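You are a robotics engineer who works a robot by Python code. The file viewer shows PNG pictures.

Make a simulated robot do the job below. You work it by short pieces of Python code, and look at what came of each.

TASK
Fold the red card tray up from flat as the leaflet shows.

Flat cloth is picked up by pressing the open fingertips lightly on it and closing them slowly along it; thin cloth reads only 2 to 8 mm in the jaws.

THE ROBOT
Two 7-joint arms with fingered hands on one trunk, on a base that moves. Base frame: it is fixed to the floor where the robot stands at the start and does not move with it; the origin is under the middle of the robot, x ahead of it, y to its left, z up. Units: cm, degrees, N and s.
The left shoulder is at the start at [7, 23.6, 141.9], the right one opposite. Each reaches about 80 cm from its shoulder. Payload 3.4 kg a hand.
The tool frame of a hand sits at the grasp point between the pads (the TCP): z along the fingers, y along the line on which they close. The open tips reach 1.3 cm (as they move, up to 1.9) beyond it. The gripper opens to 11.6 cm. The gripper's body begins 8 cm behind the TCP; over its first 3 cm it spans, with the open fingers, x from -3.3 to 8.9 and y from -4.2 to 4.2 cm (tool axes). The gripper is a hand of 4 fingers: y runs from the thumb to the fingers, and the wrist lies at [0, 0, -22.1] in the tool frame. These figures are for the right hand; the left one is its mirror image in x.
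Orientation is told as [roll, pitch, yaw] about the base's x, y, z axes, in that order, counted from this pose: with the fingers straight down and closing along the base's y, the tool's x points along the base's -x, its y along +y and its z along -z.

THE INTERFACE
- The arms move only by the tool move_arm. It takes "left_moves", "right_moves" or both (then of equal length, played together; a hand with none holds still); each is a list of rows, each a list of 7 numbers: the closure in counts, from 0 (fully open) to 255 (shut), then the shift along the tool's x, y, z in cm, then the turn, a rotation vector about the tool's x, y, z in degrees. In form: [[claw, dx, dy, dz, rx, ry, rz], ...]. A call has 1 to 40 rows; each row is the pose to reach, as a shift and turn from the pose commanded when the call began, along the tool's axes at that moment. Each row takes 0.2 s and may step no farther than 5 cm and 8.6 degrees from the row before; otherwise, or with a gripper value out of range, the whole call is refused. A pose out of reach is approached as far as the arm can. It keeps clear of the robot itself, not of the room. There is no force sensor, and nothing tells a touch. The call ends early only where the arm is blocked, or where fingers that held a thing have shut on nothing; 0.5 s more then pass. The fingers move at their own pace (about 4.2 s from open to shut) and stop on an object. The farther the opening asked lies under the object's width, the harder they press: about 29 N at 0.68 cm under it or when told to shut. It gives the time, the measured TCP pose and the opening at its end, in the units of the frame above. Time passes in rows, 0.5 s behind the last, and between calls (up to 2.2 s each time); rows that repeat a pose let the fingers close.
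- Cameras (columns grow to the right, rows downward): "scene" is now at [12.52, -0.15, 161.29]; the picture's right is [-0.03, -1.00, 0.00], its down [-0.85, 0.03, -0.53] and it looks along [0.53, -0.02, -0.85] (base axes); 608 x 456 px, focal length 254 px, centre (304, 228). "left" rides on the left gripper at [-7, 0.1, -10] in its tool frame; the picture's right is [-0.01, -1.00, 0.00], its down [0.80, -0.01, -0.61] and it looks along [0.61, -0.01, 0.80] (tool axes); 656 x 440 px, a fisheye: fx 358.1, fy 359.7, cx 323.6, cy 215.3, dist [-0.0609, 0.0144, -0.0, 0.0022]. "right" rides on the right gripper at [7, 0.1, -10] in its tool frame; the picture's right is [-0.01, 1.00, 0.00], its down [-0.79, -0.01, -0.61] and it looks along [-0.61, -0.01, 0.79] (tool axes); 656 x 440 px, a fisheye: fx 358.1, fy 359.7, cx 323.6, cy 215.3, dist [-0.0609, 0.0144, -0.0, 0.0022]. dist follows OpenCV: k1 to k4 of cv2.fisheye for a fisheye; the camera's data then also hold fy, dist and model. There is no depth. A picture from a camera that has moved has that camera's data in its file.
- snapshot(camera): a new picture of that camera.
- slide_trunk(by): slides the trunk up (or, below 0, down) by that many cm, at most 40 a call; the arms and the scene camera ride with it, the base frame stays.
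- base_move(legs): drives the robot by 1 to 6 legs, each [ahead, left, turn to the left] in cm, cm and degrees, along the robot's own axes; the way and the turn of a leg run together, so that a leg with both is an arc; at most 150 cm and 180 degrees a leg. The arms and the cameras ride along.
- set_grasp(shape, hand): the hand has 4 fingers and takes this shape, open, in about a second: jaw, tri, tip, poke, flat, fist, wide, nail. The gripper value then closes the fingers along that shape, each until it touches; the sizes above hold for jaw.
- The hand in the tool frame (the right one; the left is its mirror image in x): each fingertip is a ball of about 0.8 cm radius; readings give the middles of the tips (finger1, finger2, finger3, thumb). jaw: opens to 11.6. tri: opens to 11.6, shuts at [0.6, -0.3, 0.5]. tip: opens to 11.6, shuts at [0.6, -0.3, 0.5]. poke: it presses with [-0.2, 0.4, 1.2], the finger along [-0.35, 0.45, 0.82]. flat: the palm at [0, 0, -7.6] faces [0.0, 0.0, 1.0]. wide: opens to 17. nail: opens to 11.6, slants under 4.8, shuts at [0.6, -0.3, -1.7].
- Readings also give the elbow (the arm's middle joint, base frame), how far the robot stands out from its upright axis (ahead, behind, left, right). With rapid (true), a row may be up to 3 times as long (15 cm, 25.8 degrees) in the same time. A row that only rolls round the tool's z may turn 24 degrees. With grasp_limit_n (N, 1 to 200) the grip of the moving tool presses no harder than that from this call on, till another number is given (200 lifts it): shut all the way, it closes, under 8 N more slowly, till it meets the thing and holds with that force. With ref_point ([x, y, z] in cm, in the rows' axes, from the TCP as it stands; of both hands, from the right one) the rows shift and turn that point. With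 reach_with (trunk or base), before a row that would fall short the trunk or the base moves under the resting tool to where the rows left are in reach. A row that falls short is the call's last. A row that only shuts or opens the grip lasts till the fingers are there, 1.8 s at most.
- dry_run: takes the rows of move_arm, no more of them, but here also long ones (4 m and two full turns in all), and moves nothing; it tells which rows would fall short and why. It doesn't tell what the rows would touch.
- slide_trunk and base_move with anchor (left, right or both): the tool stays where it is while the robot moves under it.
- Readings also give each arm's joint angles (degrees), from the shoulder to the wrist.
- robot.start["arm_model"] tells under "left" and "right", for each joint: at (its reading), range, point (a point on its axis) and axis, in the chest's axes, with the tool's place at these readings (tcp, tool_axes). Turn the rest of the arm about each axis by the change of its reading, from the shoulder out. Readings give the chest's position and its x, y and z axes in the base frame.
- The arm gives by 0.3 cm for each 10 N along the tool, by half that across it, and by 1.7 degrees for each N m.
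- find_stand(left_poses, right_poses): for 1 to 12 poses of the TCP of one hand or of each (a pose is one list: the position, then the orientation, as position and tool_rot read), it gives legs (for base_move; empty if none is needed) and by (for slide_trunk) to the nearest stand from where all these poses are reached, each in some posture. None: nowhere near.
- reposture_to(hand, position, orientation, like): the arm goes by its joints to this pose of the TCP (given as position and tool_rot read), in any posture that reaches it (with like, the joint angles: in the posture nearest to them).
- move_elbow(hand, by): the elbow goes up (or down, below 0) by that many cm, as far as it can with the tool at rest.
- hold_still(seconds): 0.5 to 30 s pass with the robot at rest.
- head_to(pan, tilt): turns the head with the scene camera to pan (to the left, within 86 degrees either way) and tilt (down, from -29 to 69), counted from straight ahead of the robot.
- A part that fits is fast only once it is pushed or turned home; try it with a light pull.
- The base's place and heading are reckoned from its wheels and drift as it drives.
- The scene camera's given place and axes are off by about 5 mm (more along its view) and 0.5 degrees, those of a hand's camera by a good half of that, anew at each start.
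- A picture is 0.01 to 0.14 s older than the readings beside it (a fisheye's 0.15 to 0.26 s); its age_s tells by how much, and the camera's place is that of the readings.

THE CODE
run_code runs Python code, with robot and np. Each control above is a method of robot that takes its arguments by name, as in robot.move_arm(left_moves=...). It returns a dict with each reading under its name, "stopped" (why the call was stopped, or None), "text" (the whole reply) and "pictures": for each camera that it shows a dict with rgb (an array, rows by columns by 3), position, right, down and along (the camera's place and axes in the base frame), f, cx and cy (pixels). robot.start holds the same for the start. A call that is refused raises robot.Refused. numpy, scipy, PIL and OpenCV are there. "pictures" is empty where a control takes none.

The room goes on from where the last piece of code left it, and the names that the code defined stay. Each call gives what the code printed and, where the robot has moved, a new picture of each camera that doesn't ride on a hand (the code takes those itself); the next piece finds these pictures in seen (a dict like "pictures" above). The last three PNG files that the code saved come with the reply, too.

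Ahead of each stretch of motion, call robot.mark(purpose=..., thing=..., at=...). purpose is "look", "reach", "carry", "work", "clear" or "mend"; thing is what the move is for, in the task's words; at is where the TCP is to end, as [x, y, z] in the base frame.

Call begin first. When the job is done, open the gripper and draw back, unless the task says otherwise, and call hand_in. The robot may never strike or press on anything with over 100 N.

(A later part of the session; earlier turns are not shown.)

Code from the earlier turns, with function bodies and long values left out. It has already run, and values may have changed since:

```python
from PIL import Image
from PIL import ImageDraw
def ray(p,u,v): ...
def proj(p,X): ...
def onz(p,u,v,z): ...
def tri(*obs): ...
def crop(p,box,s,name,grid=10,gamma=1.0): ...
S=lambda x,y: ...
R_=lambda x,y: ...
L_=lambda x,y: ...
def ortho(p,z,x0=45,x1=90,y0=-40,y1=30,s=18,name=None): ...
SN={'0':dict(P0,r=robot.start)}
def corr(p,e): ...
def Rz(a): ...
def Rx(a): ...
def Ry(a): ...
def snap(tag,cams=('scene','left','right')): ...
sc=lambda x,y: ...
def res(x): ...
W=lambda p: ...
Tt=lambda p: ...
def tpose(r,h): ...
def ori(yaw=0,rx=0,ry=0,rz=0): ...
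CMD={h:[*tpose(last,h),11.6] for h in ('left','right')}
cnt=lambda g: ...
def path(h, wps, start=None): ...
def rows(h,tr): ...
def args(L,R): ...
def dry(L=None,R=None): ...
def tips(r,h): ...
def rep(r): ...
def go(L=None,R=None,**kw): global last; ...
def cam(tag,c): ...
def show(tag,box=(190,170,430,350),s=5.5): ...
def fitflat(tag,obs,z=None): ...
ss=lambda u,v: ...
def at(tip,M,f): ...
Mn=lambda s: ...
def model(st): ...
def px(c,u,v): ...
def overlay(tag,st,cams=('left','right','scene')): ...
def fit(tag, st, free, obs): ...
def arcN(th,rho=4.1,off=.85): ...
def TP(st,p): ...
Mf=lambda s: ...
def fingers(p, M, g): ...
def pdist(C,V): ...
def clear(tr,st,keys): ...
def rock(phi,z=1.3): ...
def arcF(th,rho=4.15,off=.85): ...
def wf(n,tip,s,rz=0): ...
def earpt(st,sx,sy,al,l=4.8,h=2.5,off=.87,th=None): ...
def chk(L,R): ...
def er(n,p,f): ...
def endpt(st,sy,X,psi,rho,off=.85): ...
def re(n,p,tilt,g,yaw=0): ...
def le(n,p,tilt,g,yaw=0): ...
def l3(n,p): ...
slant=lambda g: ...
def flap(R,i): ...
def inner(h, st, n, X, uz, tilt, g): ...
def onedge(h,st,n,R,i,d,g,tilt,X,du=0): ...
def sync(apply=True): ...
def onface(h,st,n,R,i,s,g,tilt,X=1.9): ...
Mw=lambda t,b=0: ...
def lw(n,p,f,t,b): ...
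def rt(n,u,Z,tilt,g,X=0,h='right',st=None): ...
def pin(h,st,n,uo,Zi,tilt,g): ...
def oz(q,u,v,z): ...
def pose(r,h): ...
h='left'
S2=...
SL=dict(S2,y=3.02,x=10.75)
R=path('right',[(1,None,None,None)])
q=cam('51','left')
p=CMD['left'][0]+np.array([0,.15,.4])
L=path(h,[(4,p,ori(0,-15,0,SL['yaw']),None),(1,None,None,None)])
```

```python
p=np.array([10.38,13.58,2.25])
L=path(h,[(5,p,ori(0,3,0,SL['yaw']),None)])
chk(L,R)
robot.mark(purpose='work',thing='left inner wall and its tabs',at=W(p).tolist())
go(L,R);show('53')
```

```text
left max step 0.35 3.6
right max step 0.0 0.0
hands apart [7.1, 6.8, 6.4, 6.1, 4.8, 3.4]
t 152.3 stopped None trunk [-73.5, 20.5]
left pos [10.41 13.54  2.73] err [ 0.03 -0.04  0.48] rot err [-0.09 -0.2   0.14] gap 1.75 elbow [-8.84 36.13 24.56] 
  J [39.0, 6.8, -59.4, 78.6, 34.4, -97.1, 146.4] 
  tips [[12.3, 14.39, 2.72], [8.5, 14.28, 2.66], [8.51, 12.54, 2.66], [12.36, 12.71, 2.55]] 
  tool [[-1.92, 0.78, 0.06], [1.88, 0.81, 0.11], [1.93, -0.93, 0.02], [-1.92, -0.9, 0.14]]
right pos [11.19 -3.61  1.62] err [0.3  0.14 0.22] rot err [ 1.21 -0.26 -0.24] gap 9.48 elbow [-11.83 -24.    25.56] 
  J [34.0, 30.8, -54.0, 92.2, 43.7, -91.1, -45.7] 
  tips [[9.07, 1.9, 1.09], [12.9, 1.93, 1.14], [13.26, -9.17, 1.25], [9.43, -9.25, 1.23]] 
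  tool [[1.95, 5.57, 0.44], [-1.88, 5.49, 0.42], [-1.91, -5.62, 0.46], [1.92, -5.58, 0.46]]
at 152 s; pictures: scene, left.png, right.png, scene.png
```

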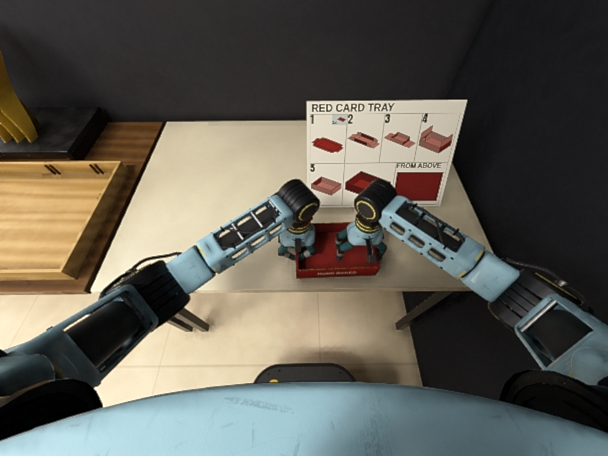

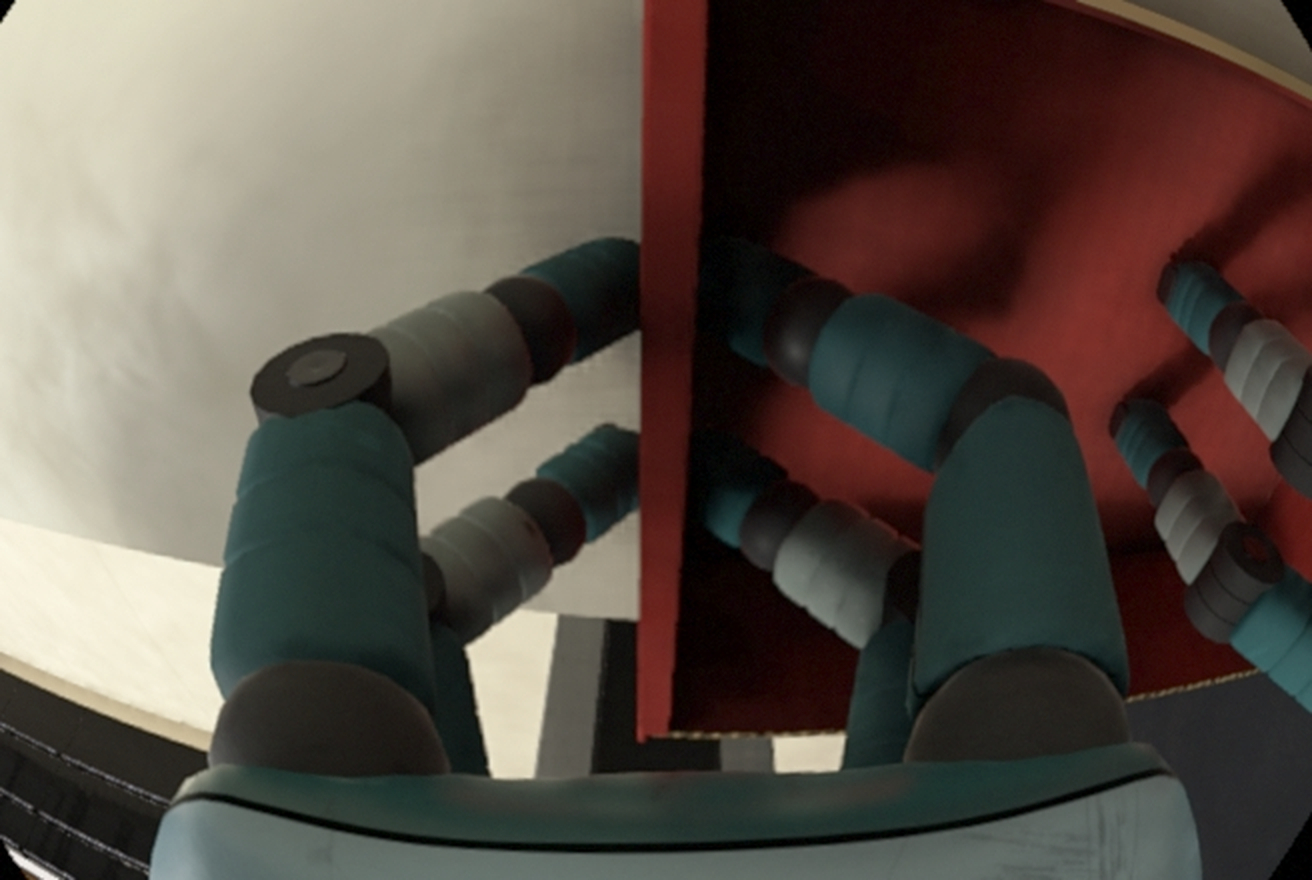

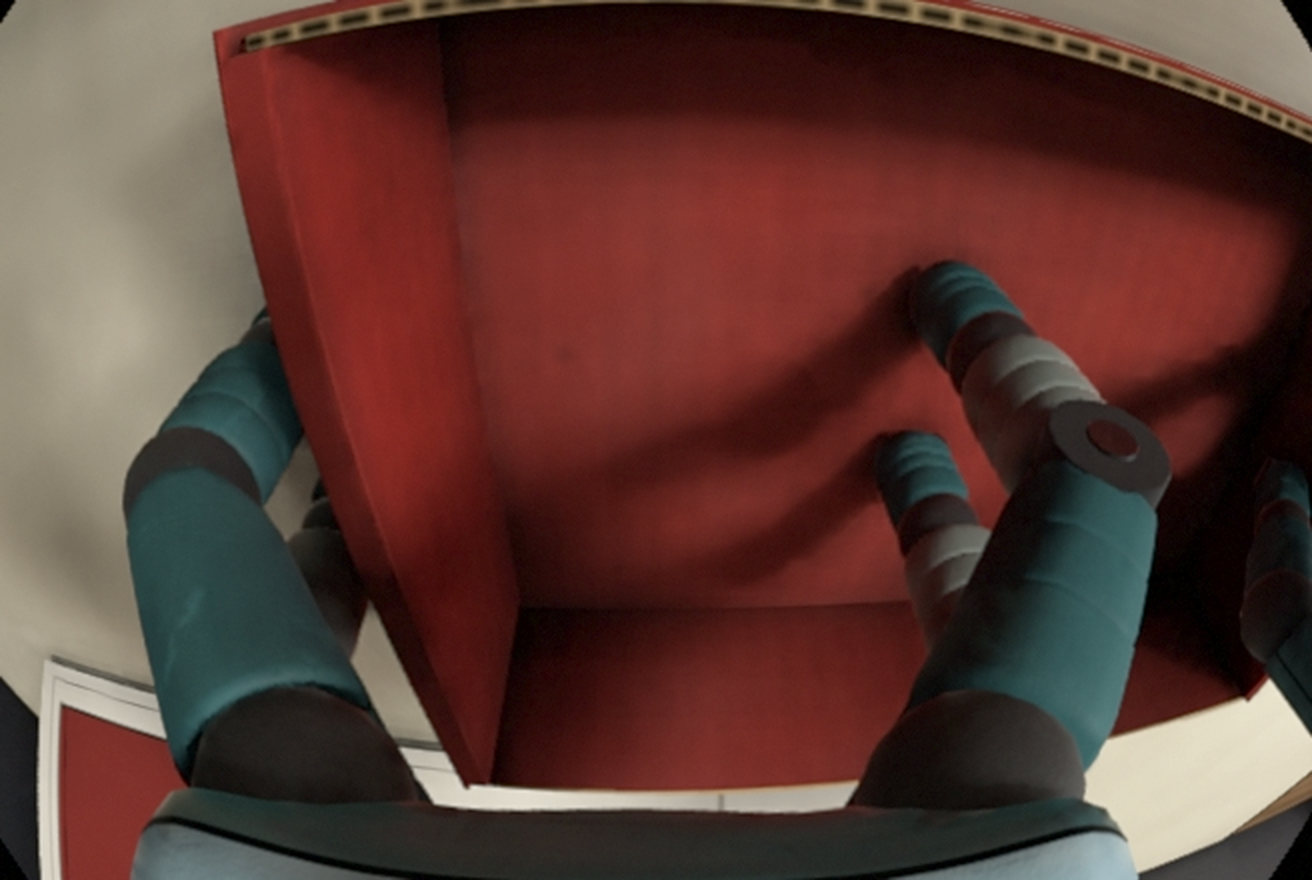

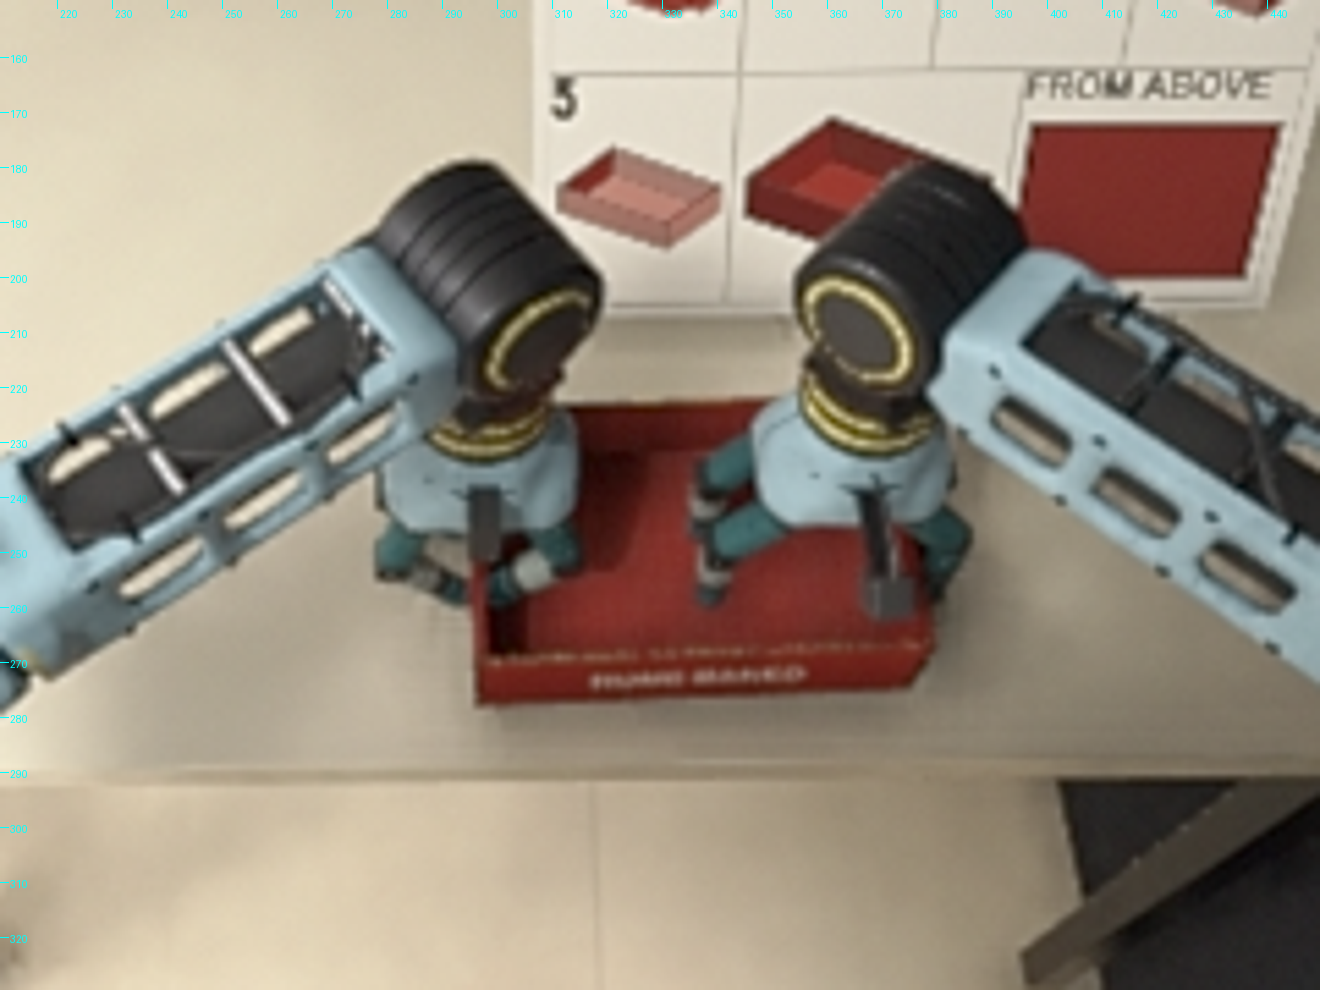

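```python
p=np.array([10.38,13.56,2.75])
L=path(h,[(1,p,None,1.3),(4,p+[0,0,.7],ori(0,2,0,SL['yaw']),3.5)])
robot.mark(purpose='clear',thing='left inner wall of the red card tray',at=W(L[-1][0]).tolist())
go(L,R);show('54')
crop(SN['54']['right'],(536,100,656,370),4,'scene.png',gamma=.4)
```

```text
t 153.8 stopped None trunk [-73.5, 20.5]
left pos [10.22 13.47  3.51] err [-0.16 -0.09  0.06] rot err [-0.11  0.3   0.14] gap 3.45 elbow [-8.83 36.29 24.47] 
  J [38.8, 7.4, -58.4, 80.5, 35.3, -98.0, 146.3] 
  tips [[11.97, 15.96, 3.15], [8.2, 15.79, 3.28], [8.42, 10.96, 3.11], [12.1, 11.18, 3.06]] 
  tool [[-1.85, 2.41, 0.43], [1.93, 2.38, 0.32], [1.89, -2.45, 0.33], [-1.8, -2.37, 0.36]]
right pos [11.16 -3.78  1.66] err [ 0.27 -0.04  0.26] rot err [ 1.1   0.04 -0.04] gap 9.52 elbow [-11.83 -24.    25.56] 
  J [34.1, 30.9, -54.0, 92.3, 44.0, -91.5, -45.9] 
  tips [[9.02, 1.71, 1.13], [12.85, 1.84, 1.13], [13.25, -9.34, 1.29], [9.42, -9.43, 1.29]] 
  tool [[1.95, 5.57, 0.44], [-1.88, 5.57, 0.44], [-1.91, -5.62, 0.46], [1.92, -5.58, 0.46]]
at 154 s; pictures: scene, left.png, right.png, scene.png
```

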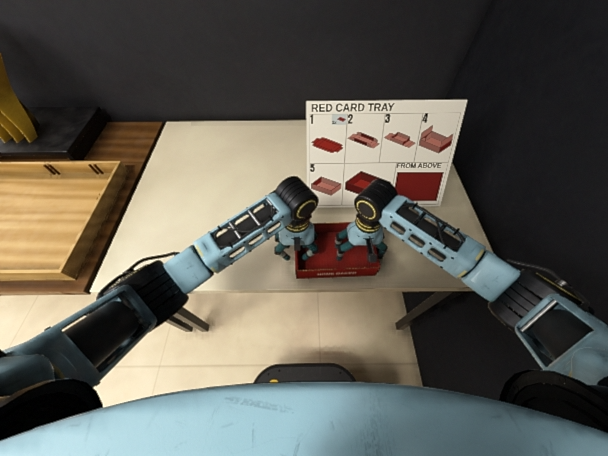

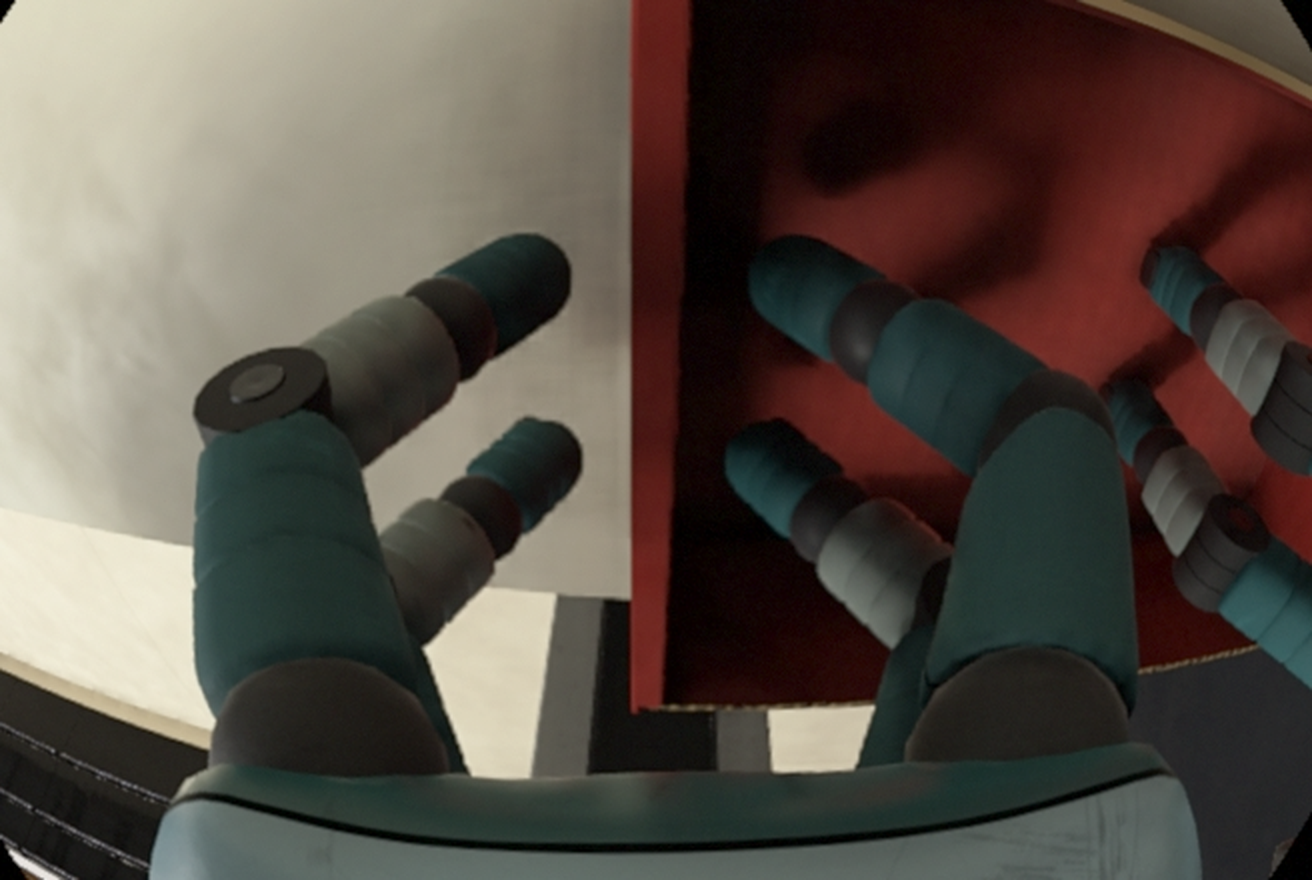

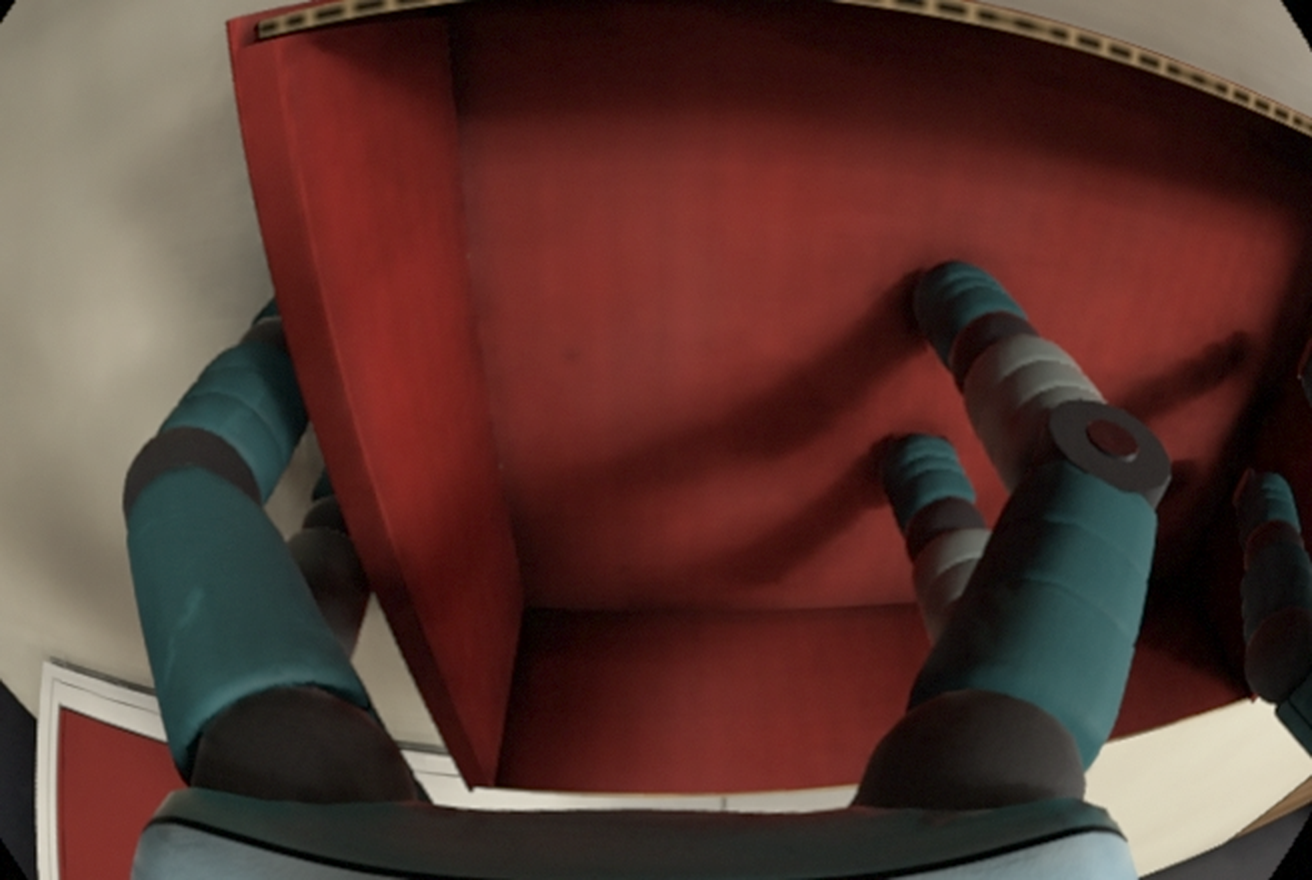

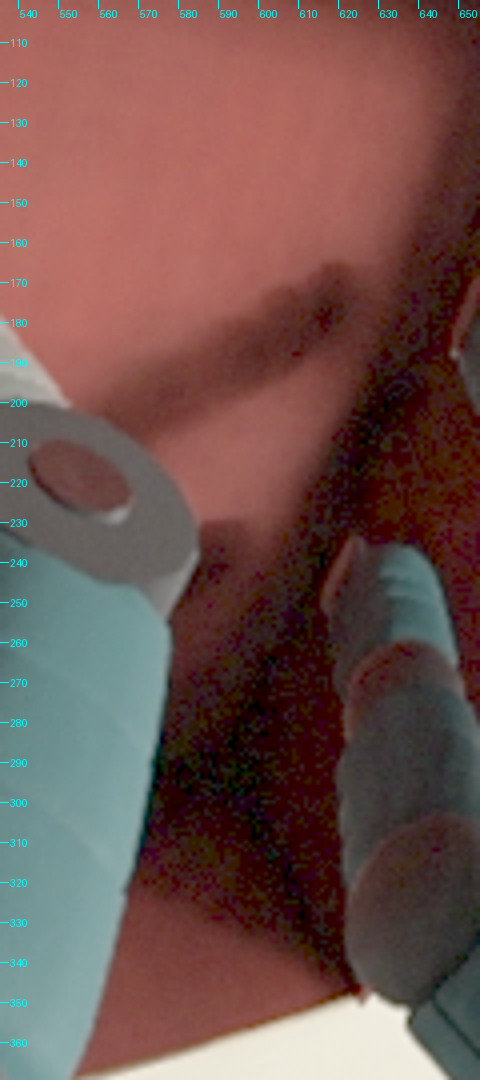

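```python
import cv2
def enh(tag,c,box,s,name,lo=0,hi=60,sig=1.0,lines=None):
    a=SN[tag][c]['rgb'].astype(np.float32);a=cv2.GaussianBlur(a,(0,0),sig)
    a=np.clip((a-lo)/(hi-lo),0,1)**.8*255
    im=Image.fromarray(a.astype(np.uint8)).crop(box).resize((int((box[2]-box[0])*s),int((box[3]-box[1])*s)),Image.BICUBIC)
    if lines is not None:
        d=ImageDraw.Draw(im);q=cam(tag,c)
        for P in lines:
            for z in (proj(q,P)+.5-np.array(box[:2]))*s: d.ellipse([z[0]-1.5,z[1]-1.5,z[0]+1.5,z[1]+1.5],fill='cyan')
    im.save(name)
S4=dict(SL,x=10.72,y=3.2)
ln=[np.linspace(TP(S4,(-6.5,9.96,.33)),TP(S4,(6.5,9.96,.33)),9)]
enh('54','left',(300,0,460,370),3,'a.png',lines=ln)
enh('54','right',(536,100,656,370),4,'b.png',lines=ln)
enh('54','scene',(280,215,340,285),14,'c.png',hi=110,sig=.5,lines=ln)
```

```text
at 154 s; pictures: a.png, b.png, c.png
```

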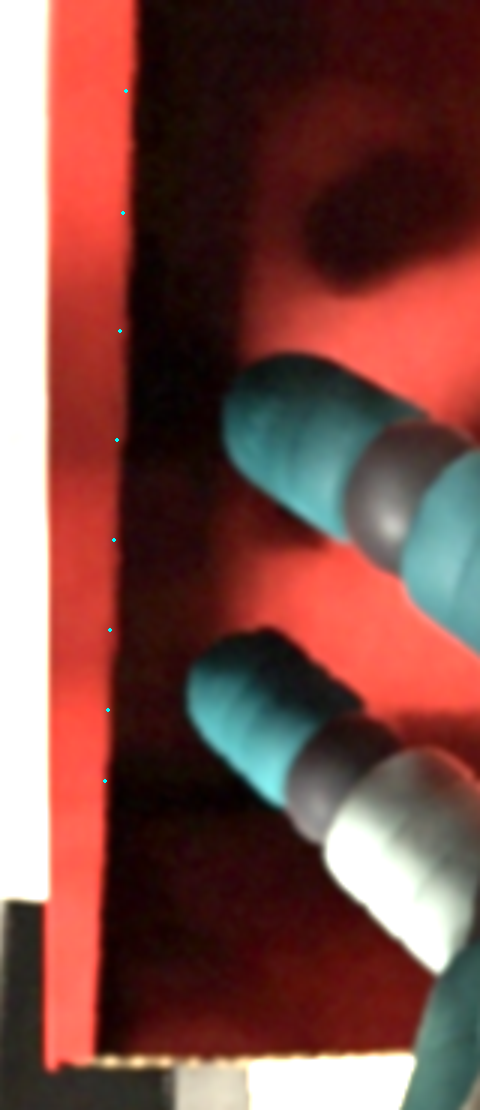

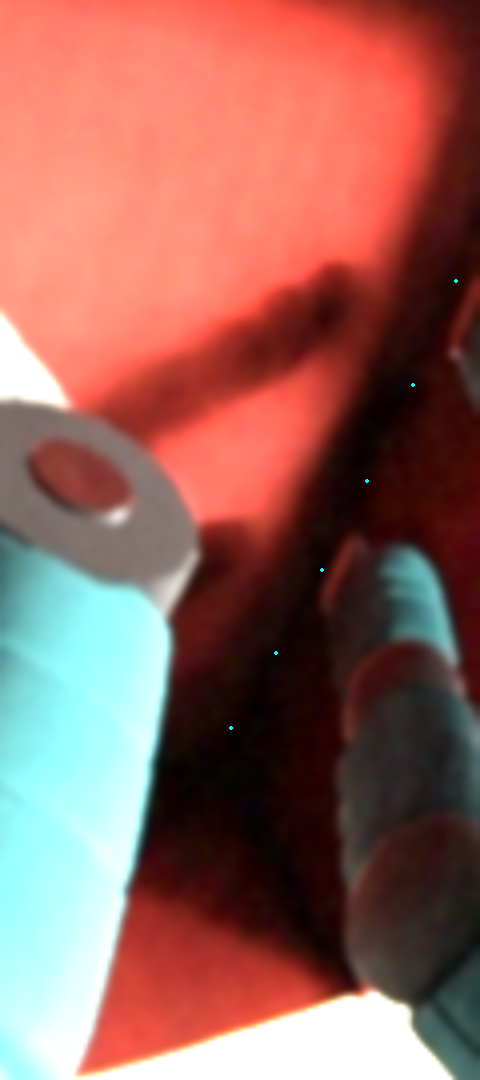

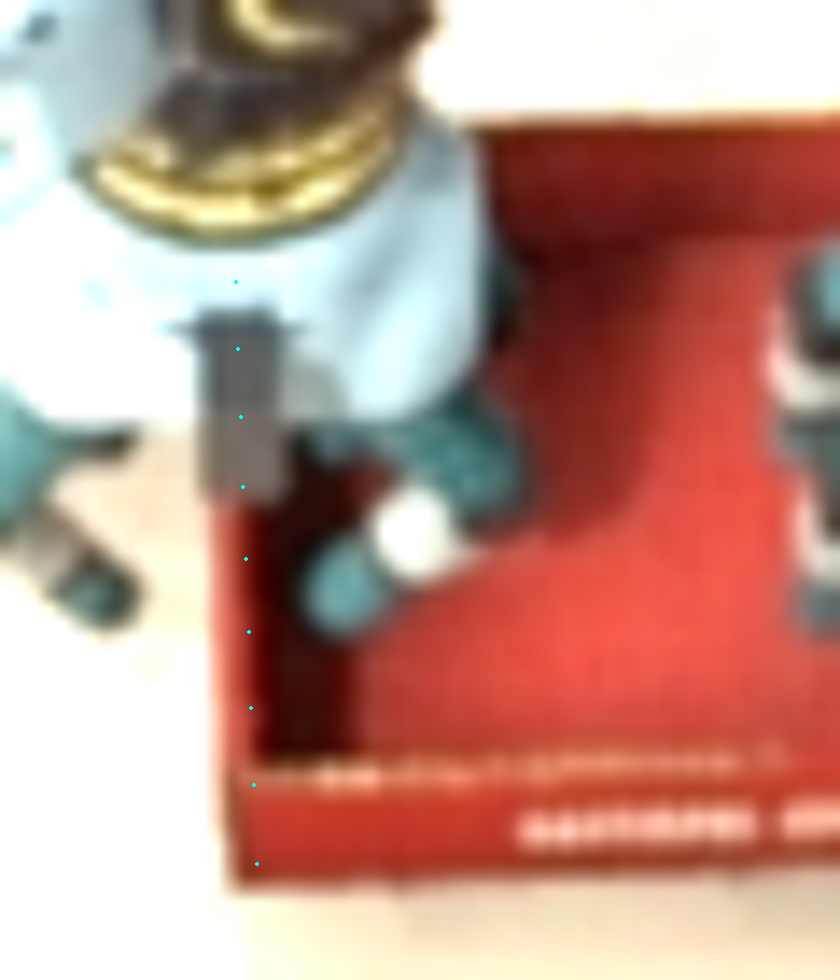

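```python
L=path('left',[rt(4,10.6,8.5,3,5.7,h='left',st=S4),rt(6,15,17,18,9.0,X=-2,h='left',st=S4)])
R=path('right',[rt(1,7.1,2.6,-2,9.6),rt(3,8.2,8.8,2,9.6),rt(6,11.5,17,14,11.6,X=-2)])
chk(L,R)
robot.mark(purpose='clear',thing='red card tray',at=W(L[-1][0]).tolist())
go(L,R,grasp_limit_n=200);show('55')
```

```text
left max step 2.19 2.5
right max step 2.32 2.0
hands apart [3.9, 4.5, 5.3, 5.8, 6.4, 7.6, 9.4, 10.9, 12.2, 13.1, 13.2]
t 157.1 stopped None trunk [-73.5, 20.5]
left pos [ 8.09 18.1  17.1 ] err [-0.12 -0.02  0.1 ] rot err [0.   0.   0.34] gap 8.91 elbow [-11.56  44.63  24.78] 
  J [32.5, 22.9, -36.9, 112.4, 54.3, -106.0, 146.4] 
  tips [[9.77, 22.97, 15.05], [6.04, 22.93, 15.15], [6.4, 12.79, 18.3], [10.16, 12.94, 18.25]] 
  tool [[-1.88, 5.2, 0.47], [1.85, 5.27, 0.34], [1.9, -5.35, 0.48], [-1.87, -5.34, 0.53]]
right pos [ 9.07 -8.56 16.91] err [ 0.03 -0.15 -0.09] rot err [0.1  0.   0.16] gap 11.53 elbow [-14.68 -30.97  29.35] 
  J [30.9, 47.4, -30.6, 113.4, 70.1, -100.8, -48.2] 
  tips [[6.91, -2.18, 18.03], [10.71, -1.99, 17.98], [11.22, -14.76, 14.84], [7.47, -14.93, 14.96]] 
  tool [[1.93, 6.53, 0.49], [-1.88, 6.57, 0.55], [-1.92, -6.59, 0.48], [1.84, -6.59, 0.36]]
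at 157 s; pictures: scene, left.png, right.png, scene.png
```

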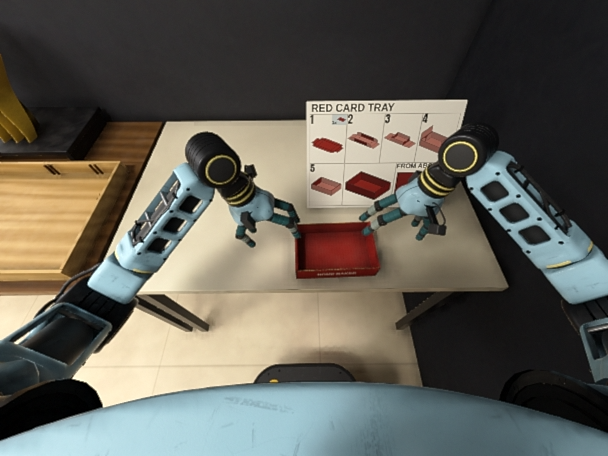

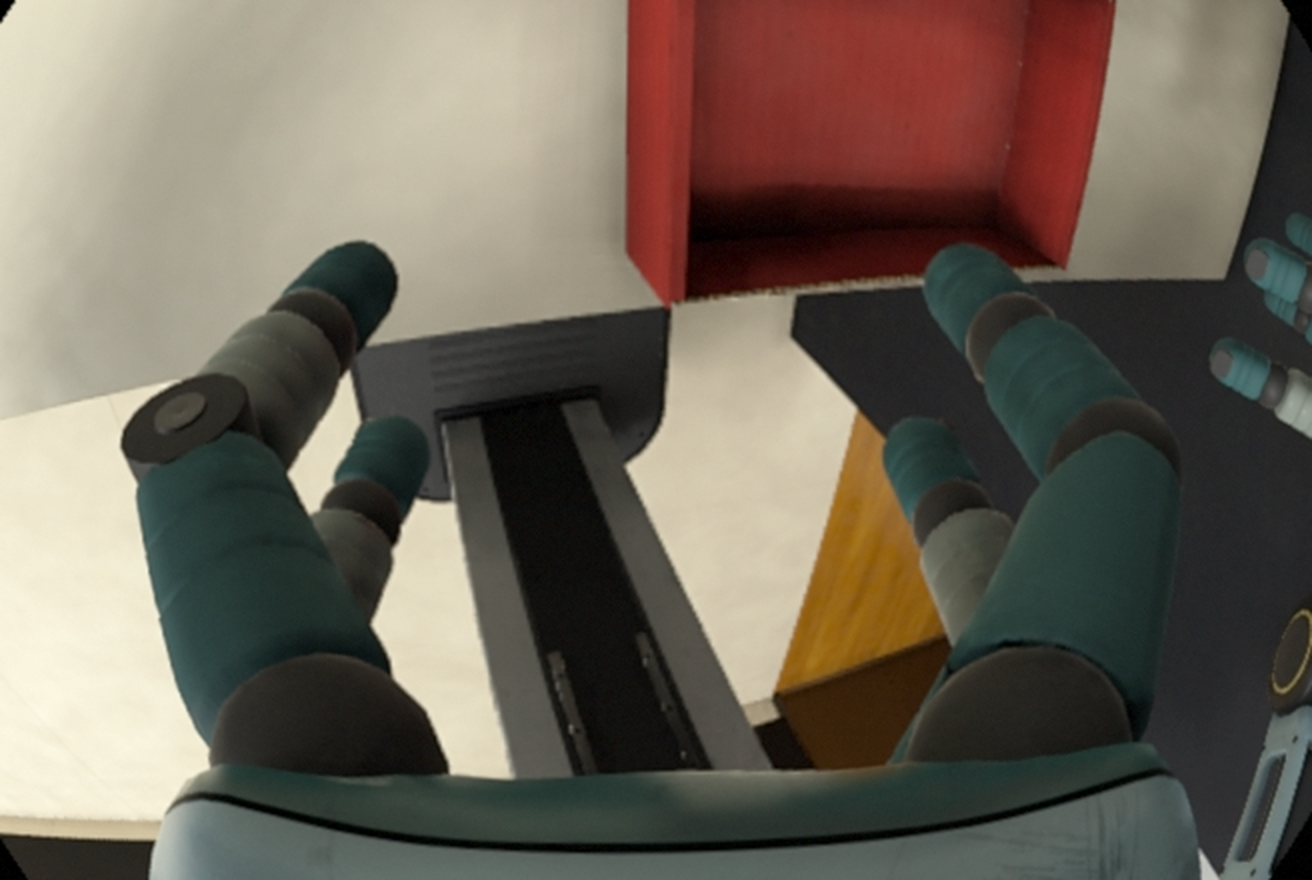

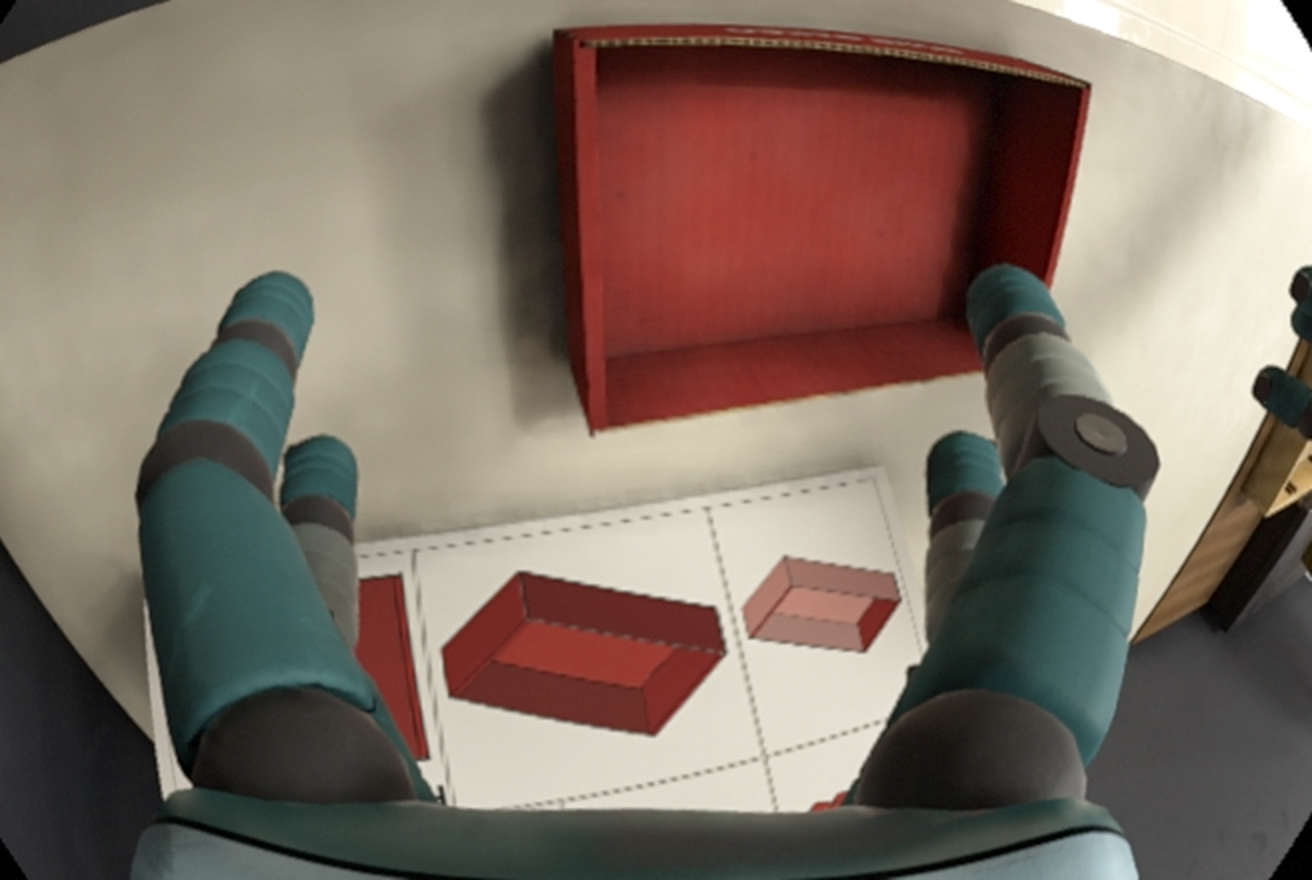

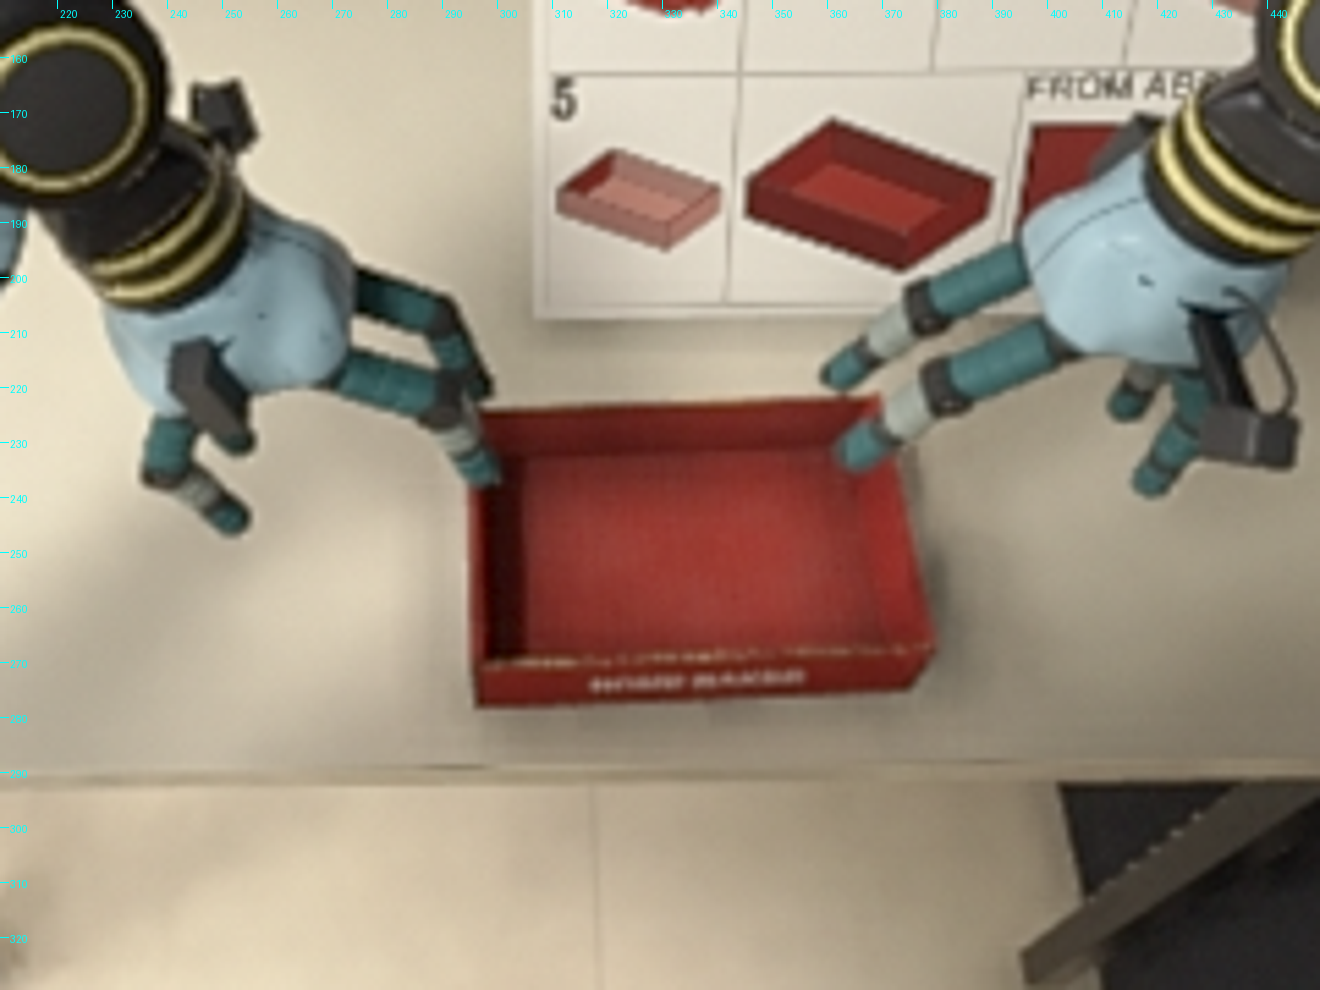

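```python
S5=fit('55',dict(S4,L=90,R=90,iL=180,iR=180,NL=90,FL=90),['x','y','yaw','N','F','R','L'],[
('right','base',2,None,555,31),('right','R',2,None,574,37),('right','R',1,None,592,435),('right','base',1,None,570,361),('right','N',2,None,584,44),('right','N',1,None,1084,86),('right','L',2,None,1091,84),
('right','N',1,2,800,45),('right','base',2,3,700,25),('right','base',2,3,900,37),('right','F',1,2,800,400),('right','F',1,2,960,375),('right','base',0,1,700,346),('right','base',0,1,900,324),('right','L',1,2,1060,250)])
S6=fit('55',S5,['x','y','yaw','N','L','R'],[('left','base',3,None,627,250),('left','L',2,None,669,306),('left','L',3,0,628,20),('left','L',1,2,674,20),('left','R',2,None,1067,268),('left','R',1,2,1113,20),('left','base',2,3,760,235),('left','base',2,3,940,228),('left','N',1,2,850,282)])
ln=[np.linspace(TP(S5,(-6.5,9.96,.33)),TP(S5,(6.5,9.96,.33)),5)]
enh('55','right',(450,25,560,175),6,'a.png',hi=90,sig=.7,lines=ln)
enh('55','left',(460,0,570,140),6,'b.png',hi=200,sig=.4,lines=[np.linspace(TP(S6,(-6.5,-9.96,.33)),TP(S6,(6.5,-9.96,.33)),3)])
# the same view of the left foot: tabs short (51), tabs over the slots (52), released (54)
ims=[]
for t in ('51','52','53','54'):
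    enh(t,'right',(560,90,656,360),3.3,'/tmp/x.png',hi=55,sig=.8);ims.append(np.array(Image.open('/tmp/x.png')))
Image.fromarray(np.hstack(ims)).save('c.png')
for n in ('a.png','b.png'): Image.open(n).copy().save(n)
```

```text
{'x': 10.62, 'y': 3.24, 'yaw': 1.73, 'N': 92.93, 'F': 91.34, 'R': 88.95, 'L': 90.14} rms 0.7
{'x': 11.04, 'y': 3.13, 'yaw': 1.85, 'N': 89.96, 'L': 88.9, 'R': 88.5} rms 0.38
at 157 s; pictures: c.png, a.png, b.png
```

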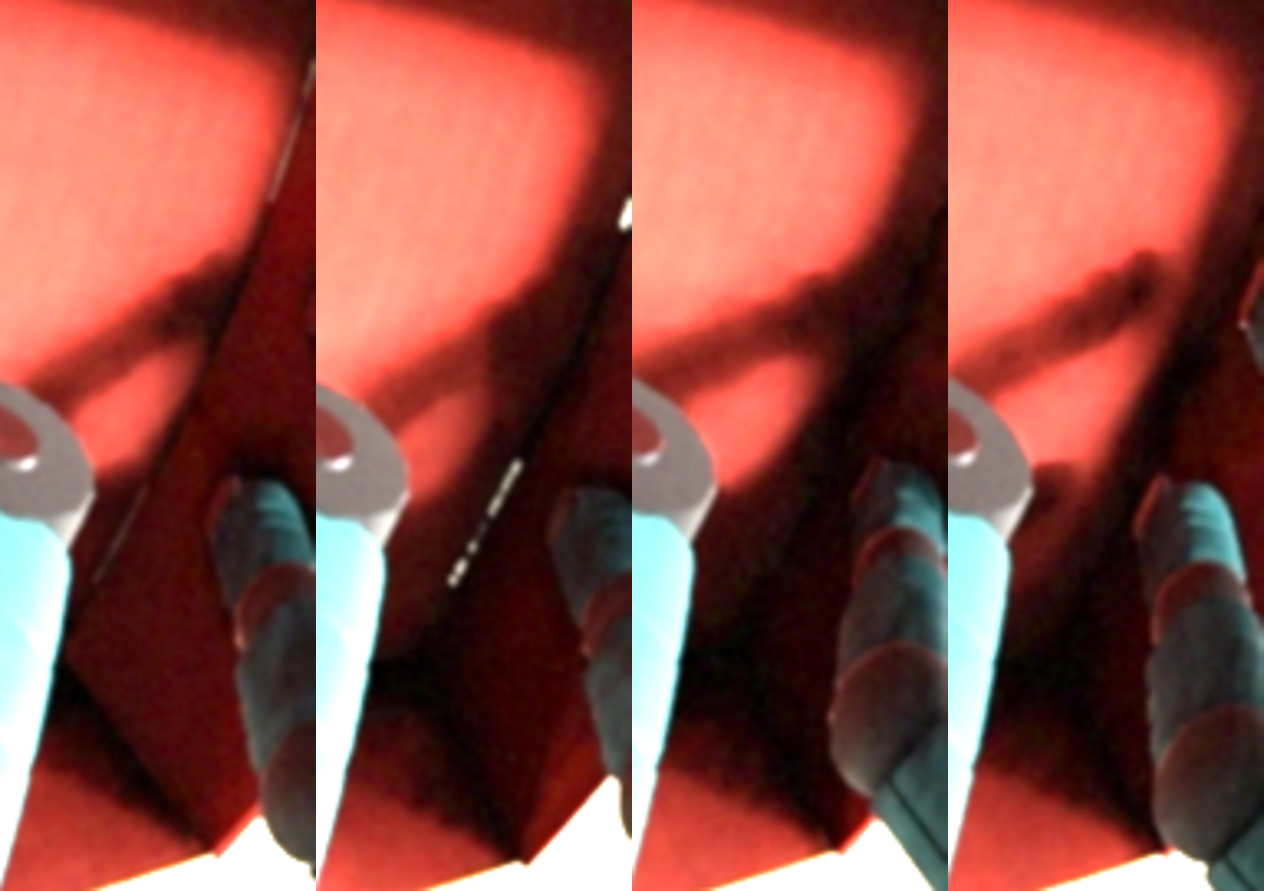

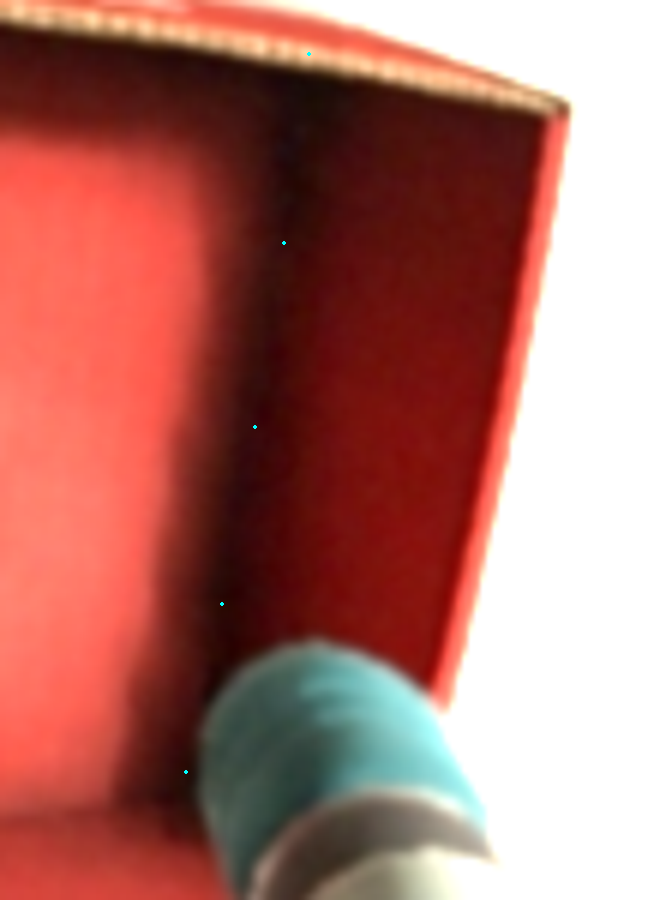

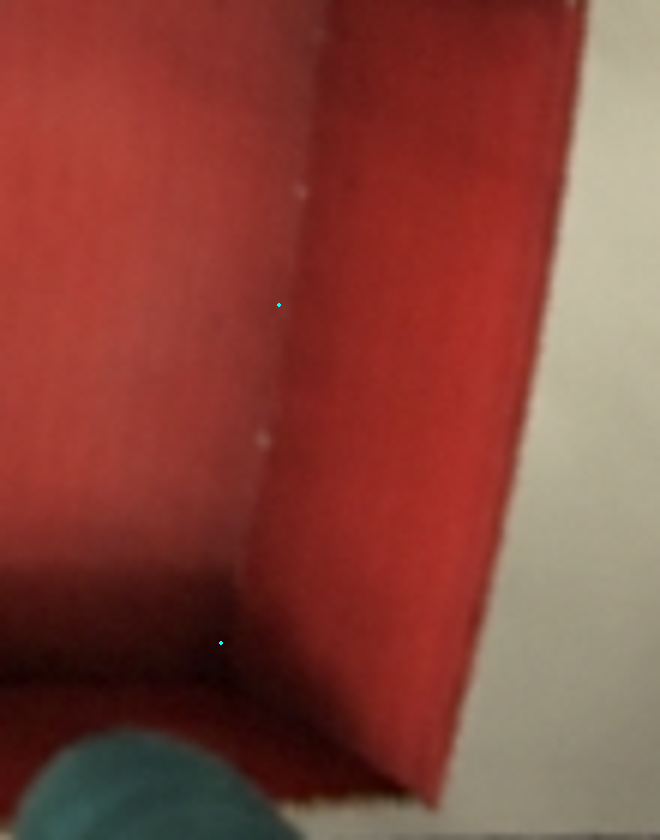

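Request:
hand_in()

```text
Handed in.
```

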